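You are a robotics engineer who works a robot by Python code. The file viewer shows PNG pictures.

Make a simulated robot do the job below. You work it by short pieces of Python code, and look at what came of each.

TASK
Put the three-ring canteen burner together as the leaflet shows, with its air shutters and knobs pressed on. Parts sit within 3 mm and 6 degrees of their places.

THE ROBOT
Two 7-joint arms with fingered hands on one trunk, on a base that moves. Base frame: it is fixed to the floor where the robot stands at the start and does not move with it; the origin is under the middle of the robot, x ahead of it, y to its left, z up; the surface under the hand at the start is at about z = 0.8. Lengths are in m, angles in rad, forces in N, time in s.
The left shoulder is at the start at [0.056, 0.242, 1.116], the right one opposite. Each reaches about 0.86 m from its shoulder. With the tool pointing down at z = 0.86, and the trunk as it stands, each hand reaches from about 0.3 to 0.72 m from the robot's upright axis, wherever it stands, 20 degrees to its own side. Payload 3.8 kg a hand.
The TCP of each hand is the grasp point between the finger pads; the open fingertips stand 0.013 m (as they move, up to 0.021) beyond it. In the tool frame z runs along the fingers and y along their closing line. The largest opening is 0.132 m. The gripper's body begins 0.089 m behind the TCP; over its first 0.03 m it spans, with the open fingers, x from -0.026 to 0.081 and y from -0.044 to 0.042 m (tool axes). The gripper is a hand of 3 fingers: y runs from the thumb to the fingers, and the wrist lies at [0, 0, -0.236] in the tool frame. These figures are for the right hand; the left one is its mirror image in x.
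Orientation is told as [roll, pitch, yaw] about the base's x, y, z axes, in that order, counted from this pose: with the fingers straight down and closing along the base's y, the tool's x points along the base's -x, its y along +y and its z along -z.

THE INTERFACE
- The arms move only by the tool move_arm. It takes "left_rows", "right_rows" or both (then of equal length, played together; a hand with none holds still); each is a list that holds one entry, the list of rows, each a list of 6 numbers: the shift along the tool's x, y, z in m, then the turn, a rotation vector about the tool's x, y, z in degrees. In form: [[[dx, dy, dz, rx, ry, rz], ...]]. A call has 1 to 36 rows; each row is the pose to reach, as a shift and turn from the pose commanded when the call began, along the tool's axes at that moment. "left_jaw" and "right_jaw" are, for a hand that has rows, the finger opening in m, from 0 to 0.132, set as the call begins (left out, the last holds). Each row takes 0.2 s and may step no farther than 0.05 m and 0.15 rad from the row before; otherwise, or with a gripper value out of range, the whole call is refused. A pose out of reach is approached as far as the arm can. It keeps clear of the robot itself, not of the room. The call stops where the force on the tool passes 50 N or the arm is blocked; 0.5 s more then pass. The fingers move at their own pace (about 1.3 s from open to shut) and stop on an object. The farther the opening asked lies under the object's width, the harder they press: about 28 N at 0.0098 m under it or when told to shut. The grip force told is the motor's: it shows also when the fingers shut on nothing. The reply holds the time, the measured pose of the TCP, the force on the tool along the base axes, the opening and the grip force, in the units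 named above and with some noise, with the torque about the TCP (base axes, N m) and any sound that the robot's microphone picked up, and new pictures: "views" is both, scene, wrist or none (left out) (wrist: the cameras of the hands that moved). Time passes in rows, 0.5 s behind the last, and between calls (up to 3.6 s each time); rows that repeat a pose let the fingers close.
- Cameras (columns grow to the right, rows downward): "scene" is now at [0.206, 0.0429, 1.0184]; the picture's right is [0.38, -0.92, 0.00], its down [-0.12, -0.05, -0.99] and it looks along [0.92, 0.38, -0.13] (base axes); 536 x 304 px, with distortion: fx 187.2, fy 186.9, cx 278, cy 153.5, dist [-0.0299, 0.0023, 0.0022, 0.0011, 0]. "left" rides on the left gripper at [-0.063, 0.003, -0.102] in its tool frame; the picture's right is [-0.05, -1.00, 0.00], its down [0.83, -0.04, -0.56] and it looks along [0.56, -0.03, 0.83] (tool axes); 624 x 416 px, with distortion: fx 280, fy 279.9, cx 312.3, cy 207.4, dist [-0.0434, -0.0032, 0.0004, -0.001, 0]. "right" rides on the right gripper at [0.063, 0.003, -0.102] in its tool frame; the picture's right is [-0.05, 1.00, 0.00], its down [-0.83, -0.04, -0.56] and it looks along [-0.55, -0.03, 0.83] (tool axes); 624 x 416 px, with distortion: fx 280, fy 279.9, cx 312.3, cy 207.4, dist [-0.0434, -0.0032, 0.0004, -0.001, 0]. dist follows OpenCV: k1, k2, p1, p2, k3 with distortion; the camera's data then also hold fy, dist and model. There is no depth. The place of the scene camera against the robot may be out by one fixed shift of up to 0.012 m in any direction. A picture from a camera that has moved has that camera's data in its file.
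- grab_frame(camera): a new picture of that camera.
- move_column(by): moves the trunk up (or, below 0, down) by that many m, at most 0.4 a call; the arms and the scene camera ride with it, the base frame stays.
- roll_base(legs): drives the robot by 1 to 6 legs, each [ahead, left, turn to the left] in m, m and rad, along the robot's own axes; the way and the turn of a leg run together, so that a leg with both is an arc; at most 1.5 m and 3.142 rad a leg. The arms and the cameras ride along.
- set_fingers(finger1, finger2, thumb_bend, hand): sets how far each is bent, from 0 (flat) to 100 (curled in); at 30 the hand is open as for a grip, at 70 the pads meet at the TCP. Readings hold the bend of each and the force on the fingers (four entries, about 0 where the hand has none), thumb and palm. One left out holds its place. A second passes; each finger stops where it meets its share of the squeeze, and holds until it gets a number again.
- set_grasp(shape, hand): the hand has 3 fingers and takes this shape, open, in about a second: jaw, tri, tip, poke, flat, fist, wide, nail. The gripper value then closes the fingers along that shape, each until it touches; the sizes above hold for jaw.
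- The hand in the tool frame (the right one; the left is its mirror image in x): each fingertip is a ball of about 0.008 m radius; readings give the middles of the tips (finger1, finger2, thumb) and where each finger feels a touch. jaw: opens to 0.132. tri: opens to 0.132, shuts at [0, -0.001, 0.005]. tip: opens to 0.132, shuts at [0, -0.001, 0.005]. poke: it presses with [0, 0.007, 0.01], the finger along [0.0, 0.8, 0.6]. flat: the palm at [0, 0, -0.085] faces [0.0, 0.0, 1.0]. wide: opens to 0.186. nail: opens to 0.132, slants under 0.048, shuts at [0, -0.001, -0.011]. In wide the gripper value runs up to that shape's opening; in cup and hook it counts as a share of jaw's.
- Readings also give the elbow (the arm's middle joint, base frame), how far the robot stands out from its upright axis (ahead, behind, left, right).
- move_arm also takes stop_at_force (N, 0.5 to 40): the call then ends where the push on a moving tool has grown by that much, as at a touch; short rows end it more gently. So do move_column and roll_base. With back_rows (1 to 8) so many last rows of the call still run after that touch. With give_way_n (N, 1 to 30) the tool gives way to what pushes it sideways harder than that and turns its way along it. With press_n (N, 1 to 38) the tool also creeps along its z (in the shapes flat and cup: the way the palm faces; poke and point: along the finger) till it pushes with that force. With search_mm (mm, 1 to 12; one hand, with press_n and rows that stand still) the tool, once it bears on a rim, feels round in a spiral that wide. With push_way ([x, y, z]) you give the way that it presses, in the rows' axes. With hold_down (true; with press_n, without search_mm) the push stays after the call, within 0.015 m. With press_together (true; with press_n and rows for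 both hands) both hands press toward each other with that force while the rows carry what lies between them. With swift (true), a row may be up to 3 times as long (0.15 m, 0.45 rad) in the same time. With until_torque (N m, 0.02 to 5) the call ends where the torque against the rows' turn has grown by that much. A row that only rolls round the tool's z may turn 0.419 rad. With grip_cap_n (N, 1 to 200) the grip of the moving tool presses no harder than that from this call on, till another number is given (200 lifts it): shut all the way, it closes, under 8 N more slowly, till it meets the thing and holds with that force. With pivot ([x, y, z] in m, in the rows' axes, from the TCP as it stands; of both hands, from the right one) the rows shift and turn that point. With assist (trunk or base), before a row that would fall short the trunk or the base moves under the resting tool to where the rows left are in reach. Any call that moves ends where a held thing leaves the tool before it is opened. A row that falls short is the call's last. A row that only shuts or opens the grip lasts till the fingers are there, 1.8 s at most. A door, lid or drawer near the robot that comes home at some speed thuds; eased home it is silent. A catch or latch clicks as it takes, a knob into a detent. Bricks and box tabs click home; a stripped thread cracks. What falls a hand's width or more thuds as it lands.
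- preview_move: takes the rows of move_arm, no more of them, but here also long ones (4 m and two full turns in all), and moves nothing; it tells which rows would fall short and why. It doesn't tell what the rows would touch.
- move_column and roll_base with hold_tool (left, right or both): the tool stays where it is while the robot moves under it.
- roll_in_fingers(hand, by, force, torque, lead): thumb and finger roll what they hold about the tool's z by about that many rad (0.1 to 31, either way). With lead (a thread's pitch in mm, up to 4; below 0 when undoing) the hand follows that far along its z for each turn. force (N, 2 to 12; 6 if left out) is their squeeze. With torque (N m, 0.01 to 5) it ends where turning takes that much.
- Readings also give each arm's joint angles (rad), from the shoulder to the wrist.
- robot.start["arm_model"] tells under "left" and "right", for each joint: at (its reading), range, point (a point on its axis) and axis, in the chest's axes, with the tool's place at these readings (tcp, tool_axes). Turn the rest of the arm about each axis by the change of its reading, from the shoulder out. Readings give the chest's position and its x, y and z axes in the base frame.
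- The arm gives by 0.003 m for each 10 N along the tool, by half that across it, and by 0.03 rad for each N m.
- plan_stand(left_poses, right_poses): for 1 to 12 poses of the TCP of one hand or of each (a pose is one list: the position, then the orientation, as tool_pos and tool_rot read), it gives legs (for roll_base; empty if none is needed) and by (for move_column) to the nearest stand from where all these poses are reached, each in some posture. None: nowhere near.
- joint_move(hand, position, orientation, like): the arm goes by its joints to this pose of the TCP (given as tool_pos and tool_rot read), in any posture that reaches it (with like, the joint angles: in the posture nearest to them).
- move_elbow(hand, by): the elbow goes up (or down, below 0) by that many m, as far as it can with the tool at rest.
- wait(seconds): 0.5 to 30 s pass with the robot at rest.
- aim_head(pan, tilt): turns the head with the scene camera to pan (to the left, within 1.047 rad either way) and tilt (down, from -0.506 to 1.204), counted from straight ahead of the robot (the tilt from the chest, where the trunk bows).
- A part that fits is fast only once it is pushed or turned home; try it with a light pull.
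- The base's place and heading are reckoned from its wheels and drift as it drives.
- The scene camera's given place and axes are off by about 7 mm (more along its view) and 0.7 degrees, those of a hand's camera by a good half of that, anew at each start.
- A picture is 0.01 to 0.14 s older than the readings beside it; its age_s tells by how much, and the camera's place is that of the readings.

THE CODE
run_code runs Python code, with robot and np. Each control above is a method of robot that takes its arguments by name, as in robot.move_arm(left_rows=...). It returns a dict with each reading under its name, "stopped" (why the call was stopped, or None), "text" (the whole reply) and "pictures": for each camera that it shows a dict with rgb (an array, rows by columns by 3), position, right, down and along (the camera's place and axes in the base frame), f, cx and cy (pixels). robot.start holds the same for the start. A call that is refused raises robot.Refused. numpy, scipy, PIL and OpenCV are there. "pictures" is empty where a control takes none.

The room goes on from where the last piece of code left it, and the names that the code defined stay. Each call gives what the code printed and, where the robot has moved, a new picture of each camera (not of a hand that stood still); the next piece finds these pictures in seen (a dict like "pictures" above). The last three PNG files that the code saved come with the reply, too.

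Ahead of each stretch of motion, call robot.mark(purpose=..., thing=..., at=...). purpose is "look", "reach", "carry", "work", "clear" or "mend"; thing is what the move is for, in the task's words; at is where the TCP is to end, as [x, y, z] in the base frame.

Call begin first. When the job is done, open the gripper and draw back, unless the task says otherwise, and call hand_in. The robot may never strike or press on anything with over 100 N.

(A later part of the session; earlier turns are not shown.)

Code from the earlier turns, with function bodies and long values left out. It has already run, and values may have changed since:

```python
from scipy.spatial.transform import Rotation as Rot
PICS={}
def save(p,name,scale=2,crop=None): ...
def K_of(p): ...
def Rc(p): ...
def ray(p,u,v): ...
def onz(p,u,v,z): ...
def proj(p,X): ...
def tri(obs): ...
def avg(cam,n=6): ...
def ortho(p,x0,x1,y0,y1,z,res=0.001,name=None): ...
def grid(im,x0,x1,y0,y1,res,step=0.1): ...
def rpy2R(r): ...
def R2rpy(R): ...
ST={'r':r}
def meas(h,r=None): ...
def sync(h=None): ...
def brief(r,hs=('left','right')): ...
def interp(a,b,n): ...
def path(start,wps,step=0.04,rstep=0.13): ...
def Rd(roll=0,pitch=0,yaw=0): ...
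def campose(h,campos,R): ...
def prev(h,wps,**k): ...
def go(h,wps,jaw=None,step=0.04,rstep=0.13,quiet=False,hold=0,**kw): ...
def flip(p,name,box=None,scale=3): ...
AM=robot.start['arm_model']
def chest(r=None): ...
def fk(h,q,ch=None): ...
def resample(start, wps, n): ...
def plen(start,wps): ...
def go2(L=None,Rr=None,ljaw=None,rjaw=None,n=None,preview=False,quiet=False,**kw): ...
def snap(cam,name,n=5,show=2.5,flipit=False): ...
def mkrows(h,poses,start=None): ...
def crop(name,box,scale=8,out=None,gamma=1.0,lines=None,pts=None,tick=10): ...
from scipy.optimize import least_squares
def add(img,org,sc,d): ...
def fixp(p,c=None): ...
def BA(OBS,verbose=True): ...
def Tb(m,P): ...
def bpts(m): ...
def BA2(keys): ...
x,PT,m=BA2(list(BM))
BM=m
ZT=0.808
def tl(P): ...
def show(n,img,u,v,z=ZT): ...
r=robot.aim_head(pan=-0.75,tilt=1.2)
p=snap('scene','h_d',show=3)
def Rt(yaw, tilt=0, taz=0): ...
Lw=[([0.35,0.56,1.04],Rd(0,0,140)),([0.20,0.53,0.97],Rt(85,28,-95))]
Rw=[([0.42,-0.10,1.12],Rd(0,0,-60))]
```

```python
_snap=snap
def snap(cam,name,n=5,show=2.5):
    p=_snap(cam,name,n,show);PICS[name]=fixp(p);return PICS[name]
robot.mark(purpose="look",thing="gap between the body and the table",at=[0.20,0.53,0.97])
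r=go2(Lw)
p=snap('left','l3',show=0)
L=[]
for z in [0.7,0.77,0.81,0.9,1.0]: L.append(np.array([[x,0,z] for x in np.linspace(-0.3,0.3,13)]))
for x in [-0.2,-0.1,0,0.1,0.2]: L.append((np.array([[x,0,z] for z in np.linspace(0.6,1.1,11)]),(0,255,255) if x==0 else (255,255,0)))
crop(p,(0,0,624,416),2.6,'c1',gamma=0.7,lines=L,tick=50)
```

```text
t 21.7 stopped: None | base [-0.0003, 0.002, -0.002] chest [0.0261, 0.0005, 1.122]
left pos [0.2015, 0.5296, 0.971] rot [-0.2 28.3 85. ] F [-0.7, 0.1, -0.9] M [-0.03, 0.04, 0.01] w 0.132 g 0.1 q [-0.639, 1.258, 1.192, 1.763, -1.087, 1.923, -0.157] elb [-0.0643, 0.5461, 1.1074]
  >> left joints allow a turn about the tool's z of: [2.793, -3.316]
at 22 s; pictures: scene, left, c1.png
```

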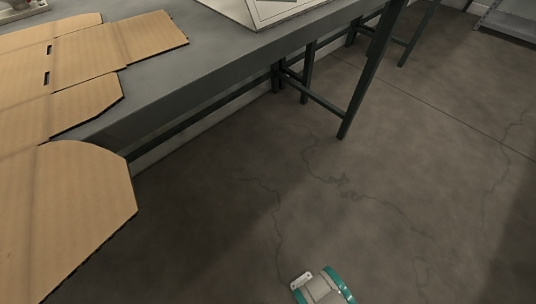

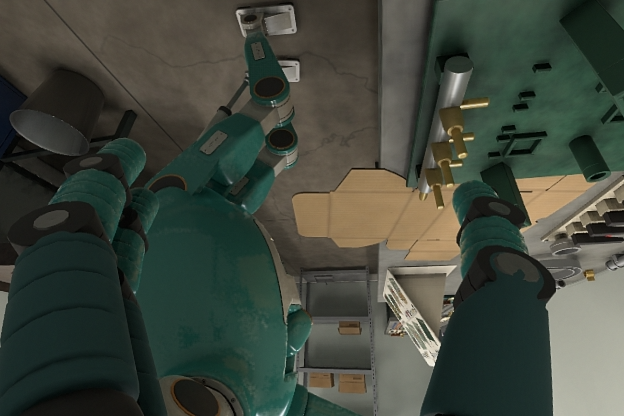

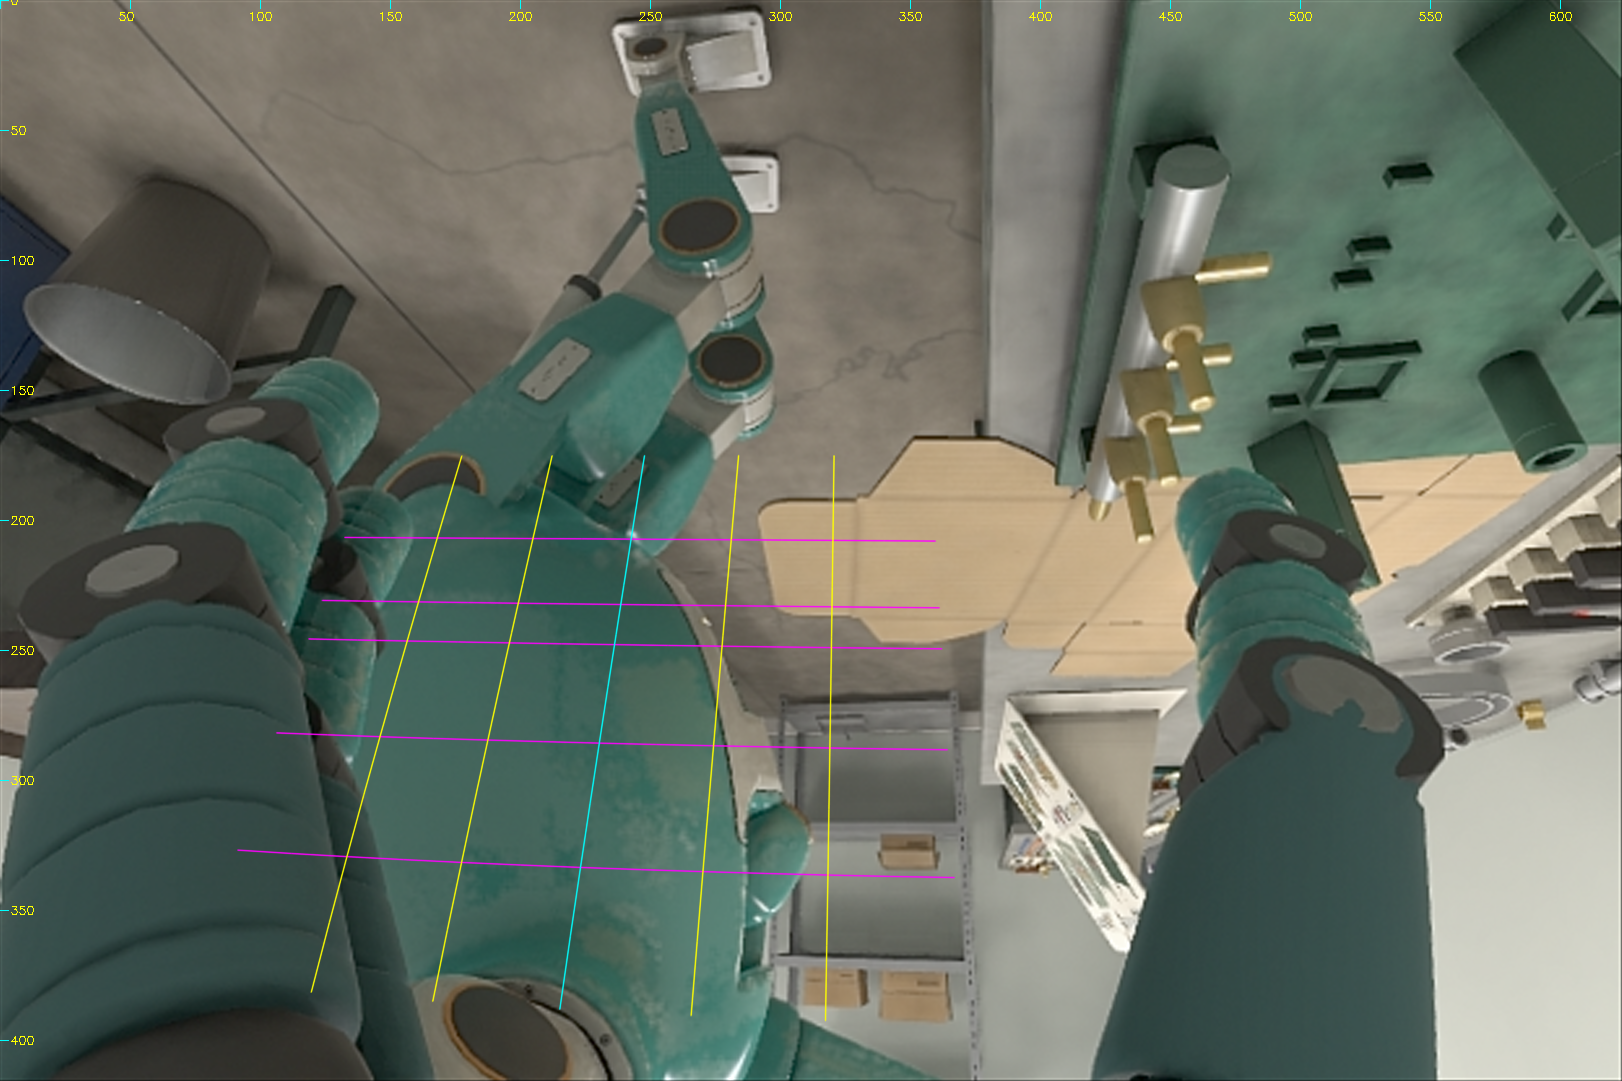

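```python
LIM=np.array(AM['left']['range'])
def jac(h,q,ch=None):
    p,R,pts,ax=fk(h,q,ch);return p,R,pts,np.vstack([np.cross(ax,p-pts).T,ax.T])
def ikstep(h,q,tp,tR,ch=None,it=20,qn=None,kn=0.0):
    q=np.array(q,float)
    for i in range(it):
        p,R,pts,J=jac(h,q,ch);e=np.r_[tp-p,0.3*Rot.from_matrix(tR@R.T).as_rotvec()];J=J*np.array([1,1,1,.3,.3,.3])[:,None]
        if np.linalg.norm(e)<2e-5 and (kn==0 or i>0): break
        free=np.ones(7,bool)
        for k in range(3):
            Jf=J*free;Ji=Jf.T@np.linalg.inv(Jf@Jf.T+1e-4*np.eye(6));dq=Ji@e
            if qn is not None and i==0: dq+=(np.eye(7)-Ji@Jf)@(kn*(qn-q)*free)
            bad=((q+dq<LIM[:,0])|(q+dq>LIM[:,1]))&free&((q<=LIM[:,0]+1e-6)|(q>=LIM[:,1]-1e-6))
            if not bad.any():break
            free&=~bad
        s=min(1,0.25/max(np.abs(dq).max(),1e-9));q=np.clip(q+dq*s,LIM[:,0],LIM[:,1])
    p,R,pts,_=fk(h,q,ch)
    return q,np.linalg.norm(tp-p),Rot.from_matrix(tR@R.T).magnitude(),pts
def simpath(h,q,start,wps,ch=None,**k):
    n=int(np.ceil(plen(start,wps)))*3;out=[]
    for tp,tR in resample(start,wps,n):
        q,ep,er,pts=ikstep(h,q,tp,tR,ch,**k);out.append((q,ep,er,pts,tp,tR))
    return out
rd=lambda n:PICS[n]['read']
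tests=[('left',robot.start,[([0.42,0.57,1.06],Rd(0,0,95))],rd('l1')),('left',rd('l1'),[([0.50,0.62,1.06],Rd(0,0,195))],rd('l2')),('left',rd('l2'),Lw,rd('l3')),('right',rd('r1'),[([0.60,-0.08,1.13],Rd(0,-15,0))],rd('r2'))]
for h,a,w,b in tests:
    o=simpath(h,a[h+'_joint angles'],meas(h,a),w,chest(a))
    print(h,o[-1][0].round(2),b[h+'_joint angles'],o[-1][3][3].round(3),b[h+'_elbow'])
```

```text
left [-0.18  2.03  0.59  1.28 -1.17  1.69  0.03] [-0.141, 2.019, 0.569, 1.3, -1.185, 1.693, 0.037] [0.128 0.526 1.25 ] [0.1255, 0.5303, 1.2478]
left [-0.98  2.57  0.56  0.2  -0.51  1.75  1.2 ] [-0.977, 2.559, 0.592, 0.204, -0.541, 1.745, 1.206] [0.274 0.438 1.218] [0.2726, 0.4391, 1.2186]
left [-0.52  1.22  1.17  1.78 -1.14  2.01 -0.11] [-0.639, 1.258, 1.192, 1.763, -1.087, 1.923, -0.157] [-0.059  0.55   1.084] [-0.0643, 0.5461, 1.1074]
right [ 2.12  0.76 -1.03  1.25  1.5  -1.84 -0.62] [2.173, 0.784, -1.138, 1.248, 1.578, -1.778, -0.614] [ 0.375 -0.297  1.234] [0.3642, -0.2995, 1.2512]
at 22 s; pictures: none, as the robot has not moved
```

```python
robot.mark(purpose="reach",thing="long tube",at=[0.20,0.53,1.03])
r=robot.move_column(by=0.06);ST['r']=r;sync();brief(r);print(r['chest axes'],r['trunk travel left (down, up)'],r['stands out'])
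```

```text
t 23.0 stopped: None | base [-0.0003, 0.002, -0.002] chest [-0.0167, -0.0001, 1.1827]
left pos [0.1998, 0.5297, 1.0285] rot [ 0.2 28.2 85.1] F [0.6, -0.3, 0.1] M [0.0, -0.01, 0.03] w 0.132 g 0.1 q [-0.476, 1.333, 0.906, 1.686, -1.169, 1.995, -0.079] elb [-0.0611, 0.5583, 1.1425]
right pos [0.6011, -0.0807, 1.1848] rot [ -0.1 -14.6   0.1] F [-0.2, -0.3, 0.5] M [0.0, 0.01, -0.01] w 0.1317 g 0.2 q [1.826, 0.513, -0.791, 0.946, 1.215, -1.906, -0.834] elb [0.343, -0.2493, 1.2722]
[[0.9918, 0.0, -0.1276], [0.0, 1.0, 0.0001], [0.1276, -0.0001, 0.9918]] [-0.481, 0.0] [0.624, 0.28, 0.692, 0.331]
at 23 s; pictures: scene, right, left
```

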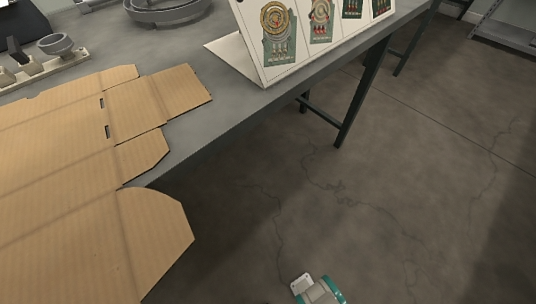

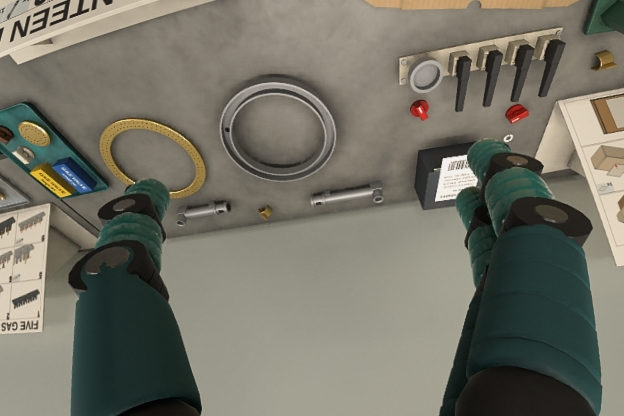

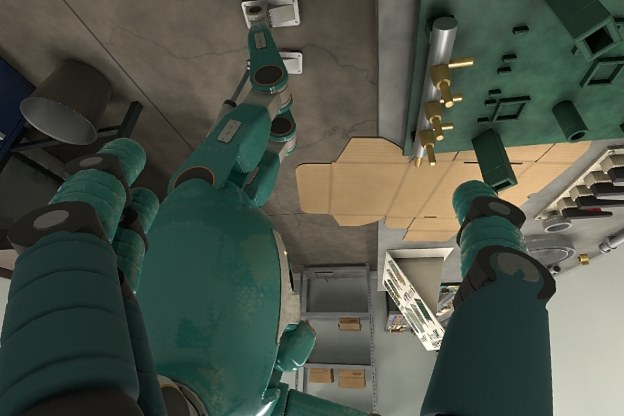

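```python
p=snap('left','l4',show=0);snap('right','r3',show=0)
crop(p,(100,100,400,416),4,'c1',gamma=0.7,lines=L,tick=50)
def ony(p,u,v,y):
    d=ray(p,u,v); o=np.array(p['position']); return o+d*(y-o[1])/d[1]
for uv in [(232,187),(250,197),(268,215),(280,235),(290,260),(297,290),(300,318),(316,345)]: print(uv,ony(p,*uv,0).round(3))
```

```text
(232, 187) [-0.04   0.     0.696]
(250, 197) [0.013 0.    0.727]
(268, 215) [0.066 0.    0.779]
(280, 235) [0.102 0.    0.833]
(290, 260) [0.13  0.    0.895]
(297, 290) [0.15  0.    0.963]
(300, 318) [0.16  0.    1.021]
(316, 345) [0.195 0.    1.073]
at 23 s; pictures: c1.png
```

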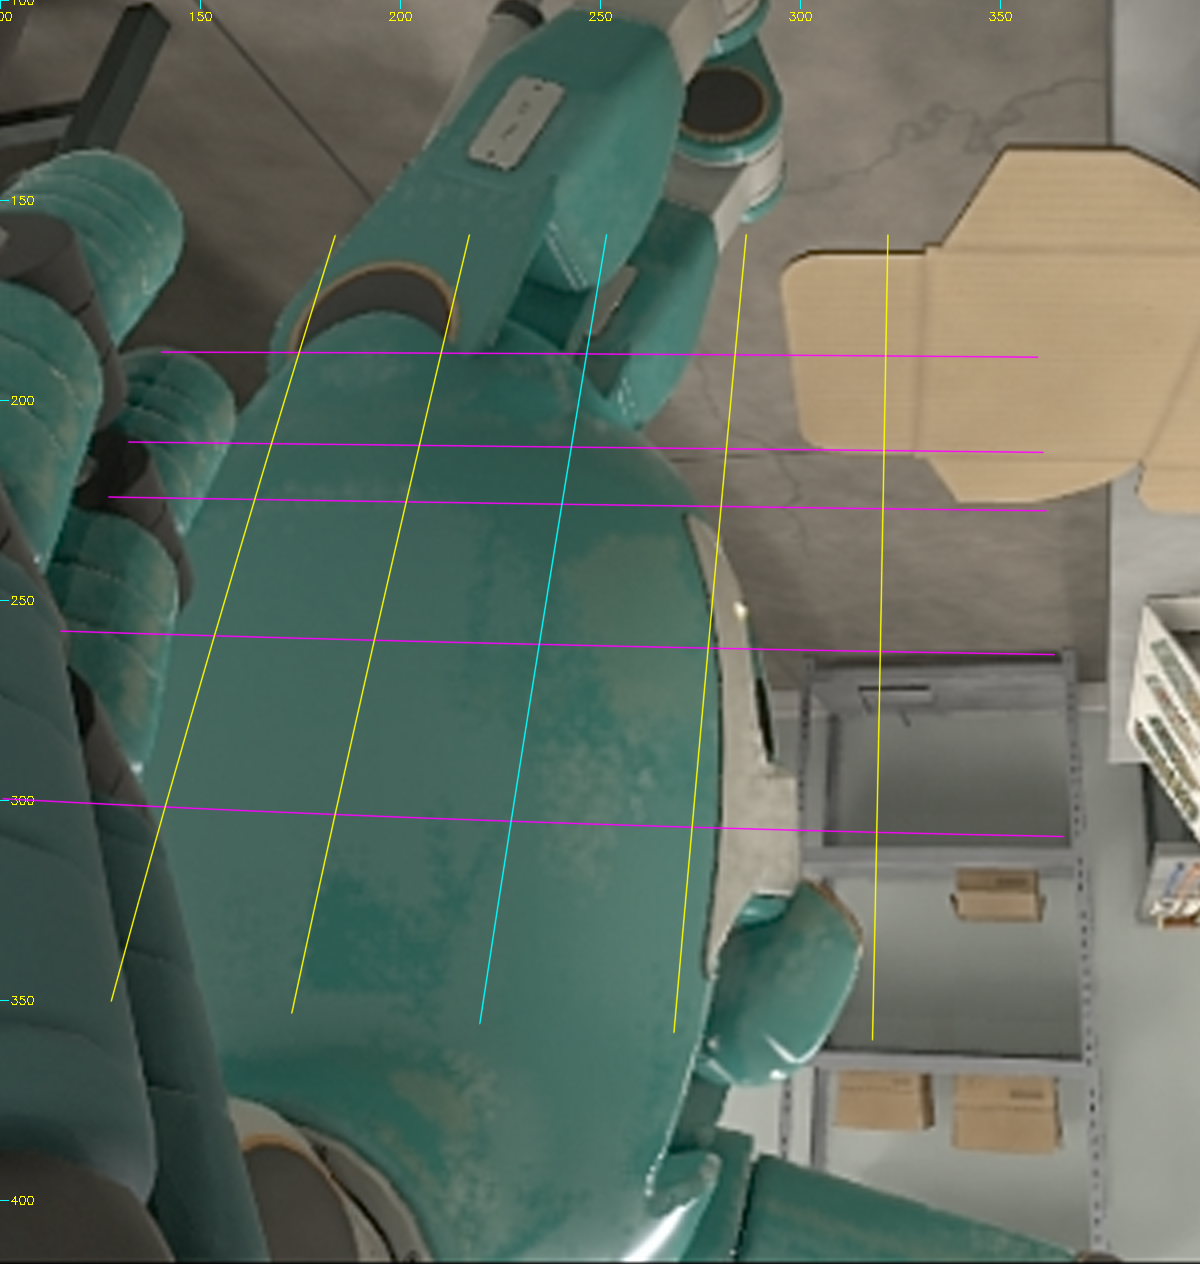

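```python
PICS['l0']['read']=rd('l1') if 'read' not in PICS['l0'] else PICS['l0']['read']
sil={'l0':[(440,203),(425,207),(410,217),(398,229),(386,246),(379,265),(376,290),(378,320),(381,338),(520,201),(535,199.5),(550,203),(570,212)],
     'l3':[(243,206),(255,220),(268,234),(277,248),(284,264),(296,281),(300,300)],
     'l4':[(240,192),(262,208),(272,222),(280,236),(286,251),(290,265),(294,289),(165,200),(150,224)]}
def impl(P,s):
    x0,z0,a,b,c,e1,e2=s
    return ((np.abs((P[...,0]-x0)/a)**e1+np.abs(P[...,1]/b)**e1)**(e2/e1)+np.abs((P[...,2]-z0)/c)**e2)**(1/e2)
def sres(s):
    out=[]
    for n,uvs in sil.items():
        cp,cR=chest(rd(n))
        for uv in uvs:
            P=PICS[n]['position']+np.linspace(0.2,1.2,400)[:,None]*ray(PICS[n],*uv)
            out.append((impl((P-cp)@cR,s).min()-1)*0.19)
    return np.r_[np.array(out)/0.004,(s[1]+0.15)/0.03,(s[5]-2.3)/0.3,(s[6]-2.5)/0.5]
s=least_squares(sres,[0,-0.15,0.19,0.19,0.32,2.3,2.5]);BODY=s.x;print(BODY.round(3),(s.fun*4).round(0))
def section(z,ch=None):
    cp,cR=ch or chest();ang=np.radians(np.arange(0,181,15));out=[]
    X,Y=np.meshgrid(np.linspace(-0.35,0.25,301),np.linspace(-0.25,0.25,251));P=np.stack([X,Y,np.full_like(X,z)],-1)
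    Q=P[impl((P-cp)@cR,BODY)<1]
    return [round((Q[:,0]*np.cos(a)+Q[:,1]*np.sin(a)).max(),3) for a in ang]
print('support at 0,15,..180 deg')
for z in [0.81,0.9,1.0]:
    print('up',z,section(z));print('start',z,section(z,chest(robot.start)))
```

```text
[ 0.011 -0.128  0.182  0.21   0.332  2.239  2.15 ] [ 2.  3.  0. -2. -1.  0.  0. -0.  0. -1.  4.  2. -5.  0. -4. -1. -1. -3.
  6.  0. -1.  0. -0.  1.  0. -0. -4.  5. -5.  3. -1. -3.]
support at 0,15,..180 deg
up 0.81 [np.float64(0.084), np.float64(0.091), np.float64(0.101), np.float64(0.113), np.float64(0.127), np.float64(0.139), np.float64(0.148), np.float64(0.159), np.float64(0.169), np.float64(0.174), np.float64(0.177), np.float64(0.175), np.float64(0.172)]
start 0.81 [np.float64(0.096), np.float64(0.103), np.float64(0.115), np.float64(0.13), np.float64(0.146), np.float64(0.161), np.float64(0.174), np.float64(0.188), np.float64(0.202), np.float64(0.212), np.float64(0.217), np.float64(0.218), np.float64(0.216)]
up 0.9 [np.float64(0.128), np.float64(0.135), np.float64(0.146), np.float64(0.158), np.float64(0.171), np.float64(0.181), np.float64(0.188), np.float64(0.199), np.float64(0.207), np.float64(0.209), np.float64(0.209), np.float64(0.205), np.float64(0.202)]
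start 0.9 [np.float64(0.144), np.float64(0.151), np.float64(0.161), np.float64(0.173), np.float64(0.184), np.float64(0.194), np.float64(0.2), np.float64(0.211), np.float64(0.22), np.float64(0.225), np.float64(0.226), np.float64(0.223), np.float64(0.22)]
up 1.0 [np.float64(0.152), np.float64(0.16), np.float64(0.171), np.float64(0.182), np.float64(0.193), np.float64(0.201), np.float64(0.206), np.float64(0.215), np.float64(0.221), np.float64(0.221), np.float64(0.218), np.float64(0.213), np.float64(0.208)]
start 1.0 [np.float64(0.18), np.float64(0.185), np.float64(0.193), np.float64(0.201), np.float64(0.206), np.float64(0.209), np.float64(0.208), np.float64(0.214), np.float64(0.217), np.float64(0.215), np.float64(0.212), np.float64(0.206), np.float64(0.202)]
at 23 s; pictures: none, as the robot has not moved
```

```python
TH=BM['yaw']
REG=np.zeros(3)   # odometry frame -> start frame: x, y, heading
def R2(a): return np.array([[np.cos(a),-np.sin(a)],[np.sin(a),np.cos(a)]])
def R3(a): return Rot.from_euler('z',a).as_matrix()
def o2t(P): return (np.array(P,float)@R3(REG[2]).T+[REG[0],REG[1],0])@R3(TH)
def t2o(P): return (np.array(P,float)@R3(TH).T-[REG[0],REG[1],0])@R3(REG[2])
def tyaw(): return np.degrees(TH-REG[2])
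def TP(f,l,z,yaw,tilt=0,taz=0): return (t2o([f,l,z]),Rt(yaw+tyaw(),tilt,taz+tyaw()))
def baseT(r=None):
    b=(r or ST['r'])['robot x, y, heading'];p=o2t([b[0],b[1],0]);return np.array([p[0],p[1],np.degrees(b[2])-tyaw()])
def leg(a,b):
    d=R2(-np.radians(a[2]))@(np.array(b[:2])-a[:2]);w=np.radians(b[2]-a[2])
    if abs(w)<1e-6: return [float(d[0]),float(d[1]),0.0]
    V=np.array([[np.sin(w),-(1-np.cos(w))],[1-np.cos(w),np.sin(w)]])/w;v=np.linalg.solve(V,d)
    return [float(v[0]),float(v[1]),float(w)]
def legpath(a,lg,n=12):
    out=[]
    for t in np.linspace(0,1,n):
        w=lg[2]*t
        V=np.eye(2) if abs(w)<1e-6 else np.array([[np.sin(w),-(1-np.cos(w))],[1-np.cos(w),np.sin(w)]])/w
        out.append(np.r_[np.array(a[:2])+R2(np.radians(a[2]))@V@(np.array(lg[:2])*t),a[2]+np.degrees(w)])
    return out
MAIL=np.array([[0.337,-0.04],[0.287,-0.047],[0.2435,-0.044],[0.23,0.02],[0.175,0.035],[0.186,0.12],[0.197,0.21],[0.25,0.215],[0.297,0.265],[0.337,0.25]])
_a=np.linspace(0,2*np.pi,72);OUTL=np.c_[-0.044+0.13*np.sign(np.cos(_a))*np.abs(np.cos(_a))**0.9,0.15*np.sign(np.sin(_a))*np.abs(np.sin(_a))**0.9]
def bodyclear(b):
    O=OUTL@R2(np.radians(b[2])).T+b[:2]
    M=np.vstack([np.linspace(MAIL[i],MAIL[i+1],8) for i in range(len(MAIL)-1)])
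    dm=np.linalg.norm(O[:,None]-M[None],axis=2).min()
    loc=(M-b[:2])@R2(np.radians(b[2]))
    if ((((loc[:,0]+0.044)/0.13)**2+(loc[:,1]/0.15)**2)<1).any(): dm=-dm
    return round(0.337-O[:,0].max(),3),round(dm,3)
def drive(stands,do=True,**kw):
    a=baseT();legs=[]
    for b in stands:
        lg=leg(a,b);legs.append(lg);c=np.array([bodyclear(q) for q in legpath(a,lg)]);print('leg',np.round(lg,3),'min clearance table, mailer',c.min(0));a=np.array(b,float)
        assert not do or c.min()>0.008
    if not do: return
    r=robot.roll_base(legs=legs,**kw);ST['r']=r;sync();brief(r);print('stand (table coords)',baseT().round(3));return r
print(baseT())
drive([[0.08,-0.28,-45],[0.199,-0.26,-45]],do=False)
robot.mark(purpose="reach",thing="long tube",at=t2o([0.6,-0.05,1.03]).tolist())
r=drive([[0.08,-0.28,-45]])
```

```text
[ 4.01861789e-05  2.02197554e-03 -9.78394431e+00]
leg [ 0.204 -0.217 -0.615] min clearance table, mailer [0.143 0.053]
leg [0.07  0.098 0.   ] min clearance table, mailer [0.024 0.05 ]
leg [ 0.204 -0.217 -0.615] min clearance table, mailer [0.143 0.053]
t 25.9 stopped: None | base [0.124, -0.2644, -0.606] chest [0.1118, -0.2558, 1.1828]
left pos [0.592, 0.0563, 1.0303] rot [-0.1 28.1 50.2] F [-0.3, -0.3, -0.3] M [0.0, -0.02, 0.0] w 0.132 g 0.0 q [-0.478, 1.33, 0.909, 1.689, -1.169, 1.995, -0.079] elb [0.3953, 0.2296, 1.1441]
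right pos [0.5735, -0.674, 1.189] rot [ -0.1 -14.8 -34.8] F [-0.2, 0.0, 0.6] M [-0.02, 0.0, -0.02] w 0.1317 g 0.1 q [1.831, 0.515, -0.792, 0.948, 1.216, -1.906, -0.834] elb [0.2614, -0.6681, 1.2744]
stand (table coords) [  0.078  -0.281 -44.391]
at 26 s; pictures: scene, right, left
```

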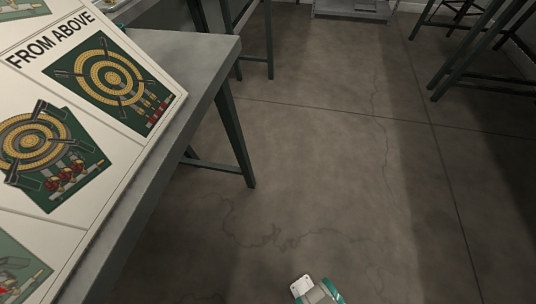

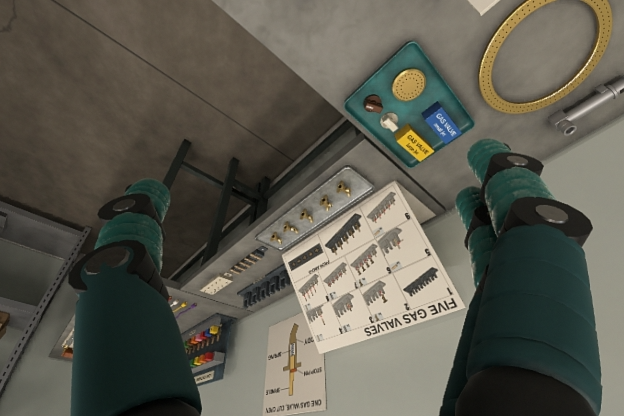

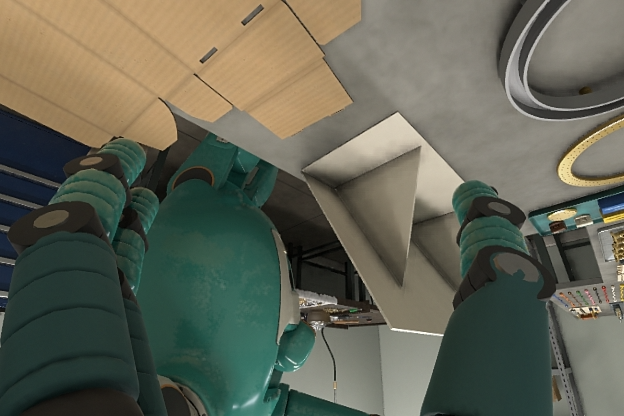

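```python
pl=snap('left','l5',show=0);pr=snap('right','r4',show=0)
LM={}
for k,uv in dict(m1=(584,302),m2=(617,482),m3=(717,190),m4=(726,279),lfBL=(436,266),lfF=(561,535)).items(): LM[k]=(onz(PICS['r0'],uv[0]/2.5,uv[1]/2.5,0.810))@R3(TH)
for k in ['hole','LT','MT','rk1','rk2','wash','cup','k1','k2','lab1','lab2']: LM[k]=PT[k]@R3(TH)
def circ(c,r,n=72,z=None):
    a=np.linspace(0,2*np.pi,n+1);return np.c_[c[0]+r*np.cos(a),c[1]+r*np.sin(a),np.full(n+1,c[2] if z is None else z)]
edge=t2o(np.c_[np.full(30,0.3366),np.linspace(-0.8,0.1,30),np.full(30,ZT)])
crop(pl,(130,0,624,230),3.2,'c1',lines=[edge],pts=[t2o(v) for k,v in LM.items() if k[0]=='m' or k[:2]=='lf'],tick=20)
crop(pr,(324,0,624,200),5,'c2',lines=[t2o(circ([0.7683,-0.5537,0.813],0.105))],pts=[t2o(LM['MT'])],tick=20)
print({k:v.round(4) for k,v in LM.items()})
```

```text
{'m1': array([ 0.4007, -0.163 ,  0.81  ]), 'm2': array([ 0.5186, -0.1853,  0.81  ]), 'm3': array([ 0.3602, -0.0731,  0.81  ]), 'm4': array([ 0.4063, -0.0804,  0.81  ]), 'lfBL': array([ 0.3624, -0.2365,  0.81  ]), 'lfF': array([ 0.5506, -0.2383,  0.81  ]), 'hole': array([ 0.7364, -0.3678,  0.8245]), 'LT': array([ 0.9517, -0.1117,  0.854 ]), 'MT': array([ 0.9322, -0.5729,  0.8485]), 'rk1': array([ 0.6913, -0.0527,  0.8127]), 'rk2': array([ 0.7214, -0.0526,  0.8124]), 'wash': array([0.8831, 0.1594, 0.8094]), 'cup': array([ 0.7037, -0.0277,  0.8474]), 'k1': array([ 0.7735, -0.0265,  0.8257]), 'k2': array([0.8282, 0.1483, 0.8276]), 'lab1': array([0.8458, 0.0024, 0.8787]), 'lab2': array([0.8441, 0.0776, 0.881 ])}
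at 26 s; pictures: c1.png, c2.png
```

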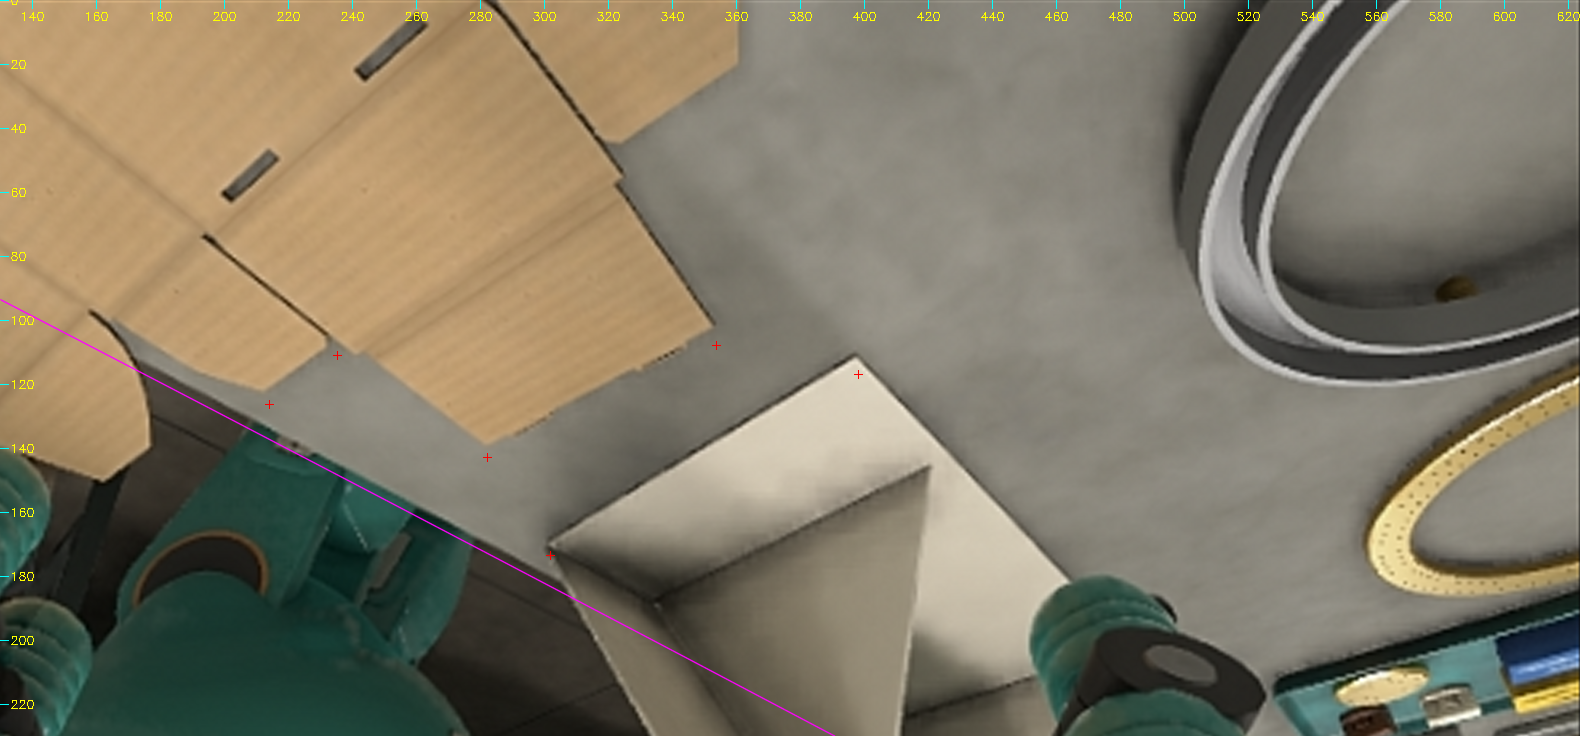

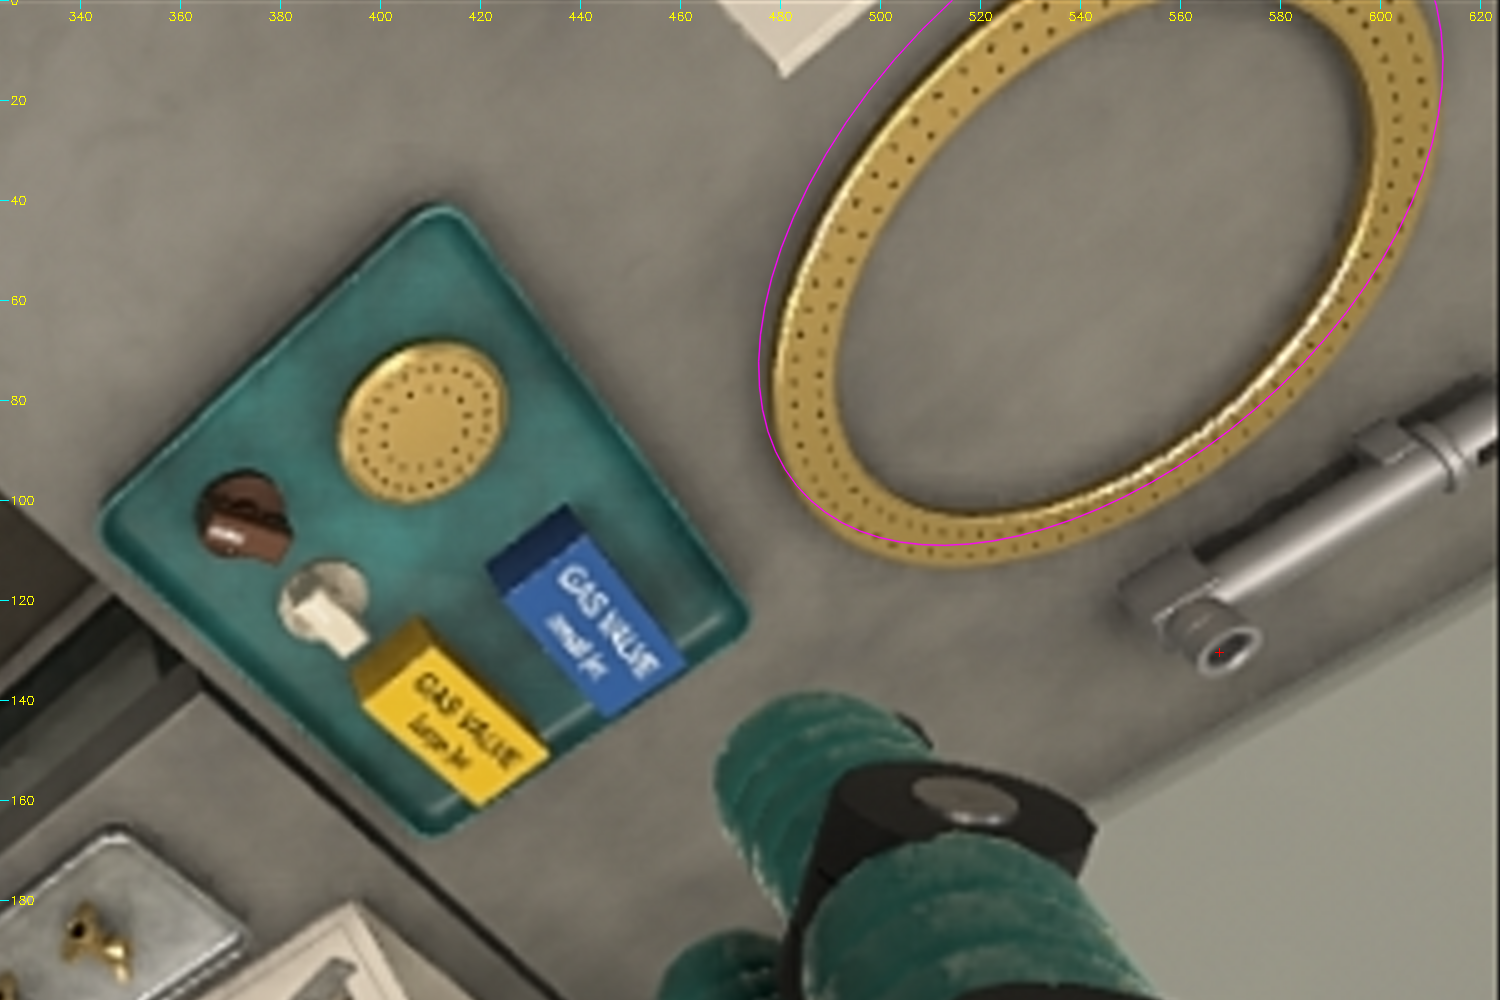

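```python
def register(obs,prior=(0.015,0.015,0.02)):
    # obs: (picture, landmark in table coords, u, v)
    global REG
    R_0=REG.copy()
    def res(x):
        global REG
        REG=x;return np.r_[np.concatenate([(proj(p,t2o(P))[0]-[u,v])/0.7 for p,P,u,v in obs]),(x-R_0)/prior]
    s=least_squares(res,R_0,x_scale=0.001,loss='soft_l1');res(s.x);REG=s.x.copy()
    print('REG',REG.round(4),'px',(s.fun[:-3]*0.7).round(1),'stand',baseT().round(3))
c=lambda x,y,o=(130,0),s=3.2:(o[0]+x/s,o[1]+y/s)
register([(pl,LM['m1'],*c(487,444)),(pl,LM['m2'],*c(715,323)),(pl,LM['m3'],*c(264,390)),(pl,LM['lfF'],*c(857,355)),(pl,LM['lfBL'],*c(549,545)),(pr,LM['MT'],*c(1230,648,(324,0),5))])
def quad(a,b,c_,n=14,m=24):
    a,b,c_=map(np.array,(a,b,c_));return np.array([a+(b-a)*i+(c_-a)*j for i in np.linspace(0,1,m) for j in np.linspace(0,1,n)])
ENV={'leaflet':quad([0.362,-0.2365,0.81],[0.362,-0.665,0.81],[0.515,-0.2365,1.07],20,32),
     'mleaf':quad([0.816,0.228,0.81],[0.799,0.652,0.81],[0.97,0.234,1.075],20,32),
     'labelbox':quad([0.84,-0.02,0.882],[0.84,0.10,0.882],[0.93,-0.02,0.882],6,8),
     'leaf3':quad([0.80,-0.88,0.81],[0.80,-1.3,0.81],[0.96,-0.88,1.075],10,16)}
from scipy.spatial import cKDTree
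TREES={k:cKDTree(v) for k,v in ENV.items()}
WALL_F,WALL_L=1.03,0.86
def spheres(h,pts,tp,tR):
    S=[(pts[1],0.075,'shoulder')]
    S+=[(pts[1]+(pts[3]-pts[1])*t,0.06,'upper') for t in (0.25,0.5,0.75)]+[(pts[3],0.07,'elbow')]
    S+=[(pts[3]+(pts[5]-pts[3])*t,0.052,'fore') for t in (0.25,0.5,0.75)]+[(pts[5],0.052,'wrist')]
    S+=[(tp+tR@[0,0,z],r,'hand') for z,r in ((-0.18,0.045),(-0.12,0.047),(-0.07,0.047))]
    S+=[(tp+tR@[0.063*(1 if h=='right' else -1),0,-0.11],0.025,'cam'),(tp+tR@[0,0,-0.015],0.025,'tips')]
    return S
def clear(h,o):
    best={}
    for q,ep,er,pts,tp,tR in o:
        S=spheres(h,pts,tp,tR);P=o2t([s[0] for s in S]);rr=np.array([s[1] for s in S])
        D={k:T.query(P)[0]-rr for k,T in TREES.items()};D['backwall']=WALL_F-P[:,0]-rr;D['leftwall']=WALL_L-P[:,1]-rr
        for k,d in D.items():
            i=d.argmin()
            if d[i]<best.get(k,(0.12,))[0]: best[k]=(round(float(d[i]),3),S[i][2])
    return best
def chest_at(b,ch=None):
    cp,cR=ch or chest();b0=ST['r']['robot x, y, heading'];o=t2o([b[0],b[1],0]);Rz=R3(np.radians(b[2]+tyaw())-b0[2])
    return Rz@(cp-[b0[0],b0[1],0])+o,Rz@cR
def check(h,wps,stand=None,q=None,say=True):
    ch=chest() if stand is None else chest_at(stand);q=ST['r'][h+'_joint angles'] if q is None else q
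    p,R_,_,_=fk(h,q,ch);o=simpath(h,q,(p,R_),wps,ch)
    if say: print(h,'err max %.4f/%.3f end %.4f'%(max(a[1] for a in o),max(a[2] for a in o),o[-1][1]),'q',o[-1][0].round(2),'elbowT',o2t(o[-1][3][3]).round(3),clear(h,o))
    return o[-1][0]
S1=[0.197,-0.265,-45]
q=check('left',[TP(0.85,-0.13,0.98,90),TP(0.952,-0.16,0.90,90),TP(0.952,-0.16,0.825,90)],S1)
q=check('right',[(fk('right',ST['r']['right_joint angles'],chest_at(S1))[0]+[0,0,0.001],fk('right',ST['r']['right_joint angles'],chest_at(S1))[1])],S1)
drive([S1],do=False)
```

```text
REG [-0.0049 -0.009   0.0038] px [-0.9  0.1  0.7  1.5 -0.9 -0.5  1.6  1.1 -0.3  0.1  0.9  0.6] stand [  0.073  -0.289 -44.173]
left err max 0.0596/0.106 end 0.0596 q [-1.15  2.57  0.19  1.25 -0.29  0.65  0.28] elbowT [ 0.665 -0.09   1.296] {'backwall': (0.031, 'hand'), 'labelbox': (0.071, 'cam')}
right err max 0.0000/0.000 end 0.0000 q [ 1.83  0.51 -0.79  0.94  1.22 -1.91 -0.84] elbowT [ 0.262 -0.685  1.275] {}
leg [ 0.072  0.105 -0.014] min clearance table, mailer [0.026 0.055]
at 26 s; pictures: none, as the robot has not moved
```

```python
rng=np.random.default_rng(0)
def allik(h,tp,tR,ch=None,n=60):
    sols=[]
    for i in range(n):
        q0=rng.uniform(LIM[:,0],LIM[:,1]);q,ep,er,pts=ikstep(h,q0,tp,tR,ch,it=40)
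        if ep<3e-4 and er<2e-3: sols.append((q,pts))
    sols.sort(key=lambda s:-np.minimum(s[0]-LIM[:,0],LIM[:,1]-s[0]).min());return sols
for q,pts in allik('left',*TP(0.952,-0.16,0.825,90),chest_at(S1))[:10]: print(q.round(2),o2t(pts[3]).round(3))
for w in [[TP(0.68,-0.10,0.95,70)],[TP(0.68,-0.12,1.0,70,10,0)],[TP(0.70,-0.05,0.95,70,20,0)],[TP(0.70,-0.15,0.97,70,0,0)]]:
    q=check('left',w+[TP(0.88,-0.14,0.93,90),TP(0.952,-0.16,0.88,90),TP(0.952,-0.16,0.825,90)],S1)
```

```text
[ 1.09  1.33 -1.37  0.9  -1.29  1.19  0.54] [ 0.698 -0.04   1.165]
[ 1.31  1.33 -1.81  0.9  -1.02  1.07  0.48] [ 0.703 -0.058  1.192]
[ 1.37  1.31 -1.96  0.9  -0.92  1.03  0.45] [ 0.704 -0.065  1.199]
[ 0.81  1.22 -0.69  0.89 -1.72  1.41  0.56] [ 0.688 -0.03   1.114]
[ 1.22  0.47  1.63  0.9   2.1   1.58 -0.33] [ 0.662 -0.233  1.074]
[ 0.81  1.22 -0.69  0.89  1.42 -1.41 -2.58] [ 0.688 -0.03   1.113]
[ 0.73  1.12 -0.38  0.88  1.18 -1.53 -2.62] [ 0.681 -0.035  1.086]
[ 1.25  1.33 -1.69  0.9   2.05 -1.1  -2.64] [ 0.702 -0.052  1.185]
[ 0.69  1.   -0.07  0.88 -2.24  1.64  0.45] [ 0.674 -0.05   1.058]
[ 0.7   1.05 -0.19  0.88  1.01 -1.6  -2.66] [ 0.677 -0.043  1.068]
left err max 0.0000/0.000 end 0.0000 q [ 0.76  1.17 -0.52  0.88 -1.85  1.47  0.54] elbowT [ 0.684 -0.032  1.099] {'labelbox': (0.071, 'cam'), 'backwall': (0.026, 'wrist')}
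left err max 0.0596/0.106 end 0.0596 q [-1.15  2.57  0.19  1.25 -0.29  0.65  0.28] elbowT [ 0.665 -0.09   1.296] {'labelbox': (0.071, 'cam'), 'backwall': (0.031, 'hand')}
left err max 0.0000/0.000 end 0.0000 q [ 0.73  1.12 -0.37  0.88 -1.97  1.53  0.52] elbowT [ 0.681 -0.036  1.085] {'labelbox': (0.071, 'cam'), 'backwall': (0.026, 'wrist'), 'leaflet': (0.118, 'upper')}
left err max 0.0596/0.106 end 0.0596 q [-1.15  2.57  0.19  1.25 -0.29  0.65  0.28] elbowT [ 0.665 -0.09   1.296] {'labelbox': (0.071, 'cam'), 'backwall': (0.031, 'hand')}
at 26 s; pictures: none, as the robot has not moved
```

```python
robot.mark(purpose="reach",thing="long tube",at=t2o([0.72,-0.05,1.03]).tolist())
r=drive([S1])
r=robot.aim_head(pan=0.95,tilt=0.25);ST['r']=r
snap('scene','s1',show=3);pl=snap('left','l6',show=2)
```

```text
leg [ 0.072  0.105 -0.014] min clearance table, mailer [0.026 0.055]
t 27.9 stopped: None | base [0.2441, -0.224, -0.623] chest [0.2324, -0.2109, 1.1831]
left pos [0.7154, 0.0949, 1.0296] rot [ 0.1 28.2 49.7] F [0.2, -0.1, 0.1] M [0.01, 0.0, -0.02] w 0.132 g 0.0 q [-0.478, 1.33, 0.909, 1.689, -1.171, 1.995, -0.079] elb [0.5172, 0.2695, 1.1426]
right pos [0.6875, -0.6347, 1.1893] rot [ -0.1 -14.8 -35.4] F [0.3, 0.0, -0.1] M [0.01, 0.01, 0.02] w 0.1317 g 0.1 q [1.829, 0.517, -0.792, 0.948, 1.215, -1.906, -0.834] elb [0.3754, -0.6233, 1.2729]
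stand (table coords) [  0.198  -0.269 -45.147]
at 30 s; pictures: scene, right, left, s1.png, l6.png
```

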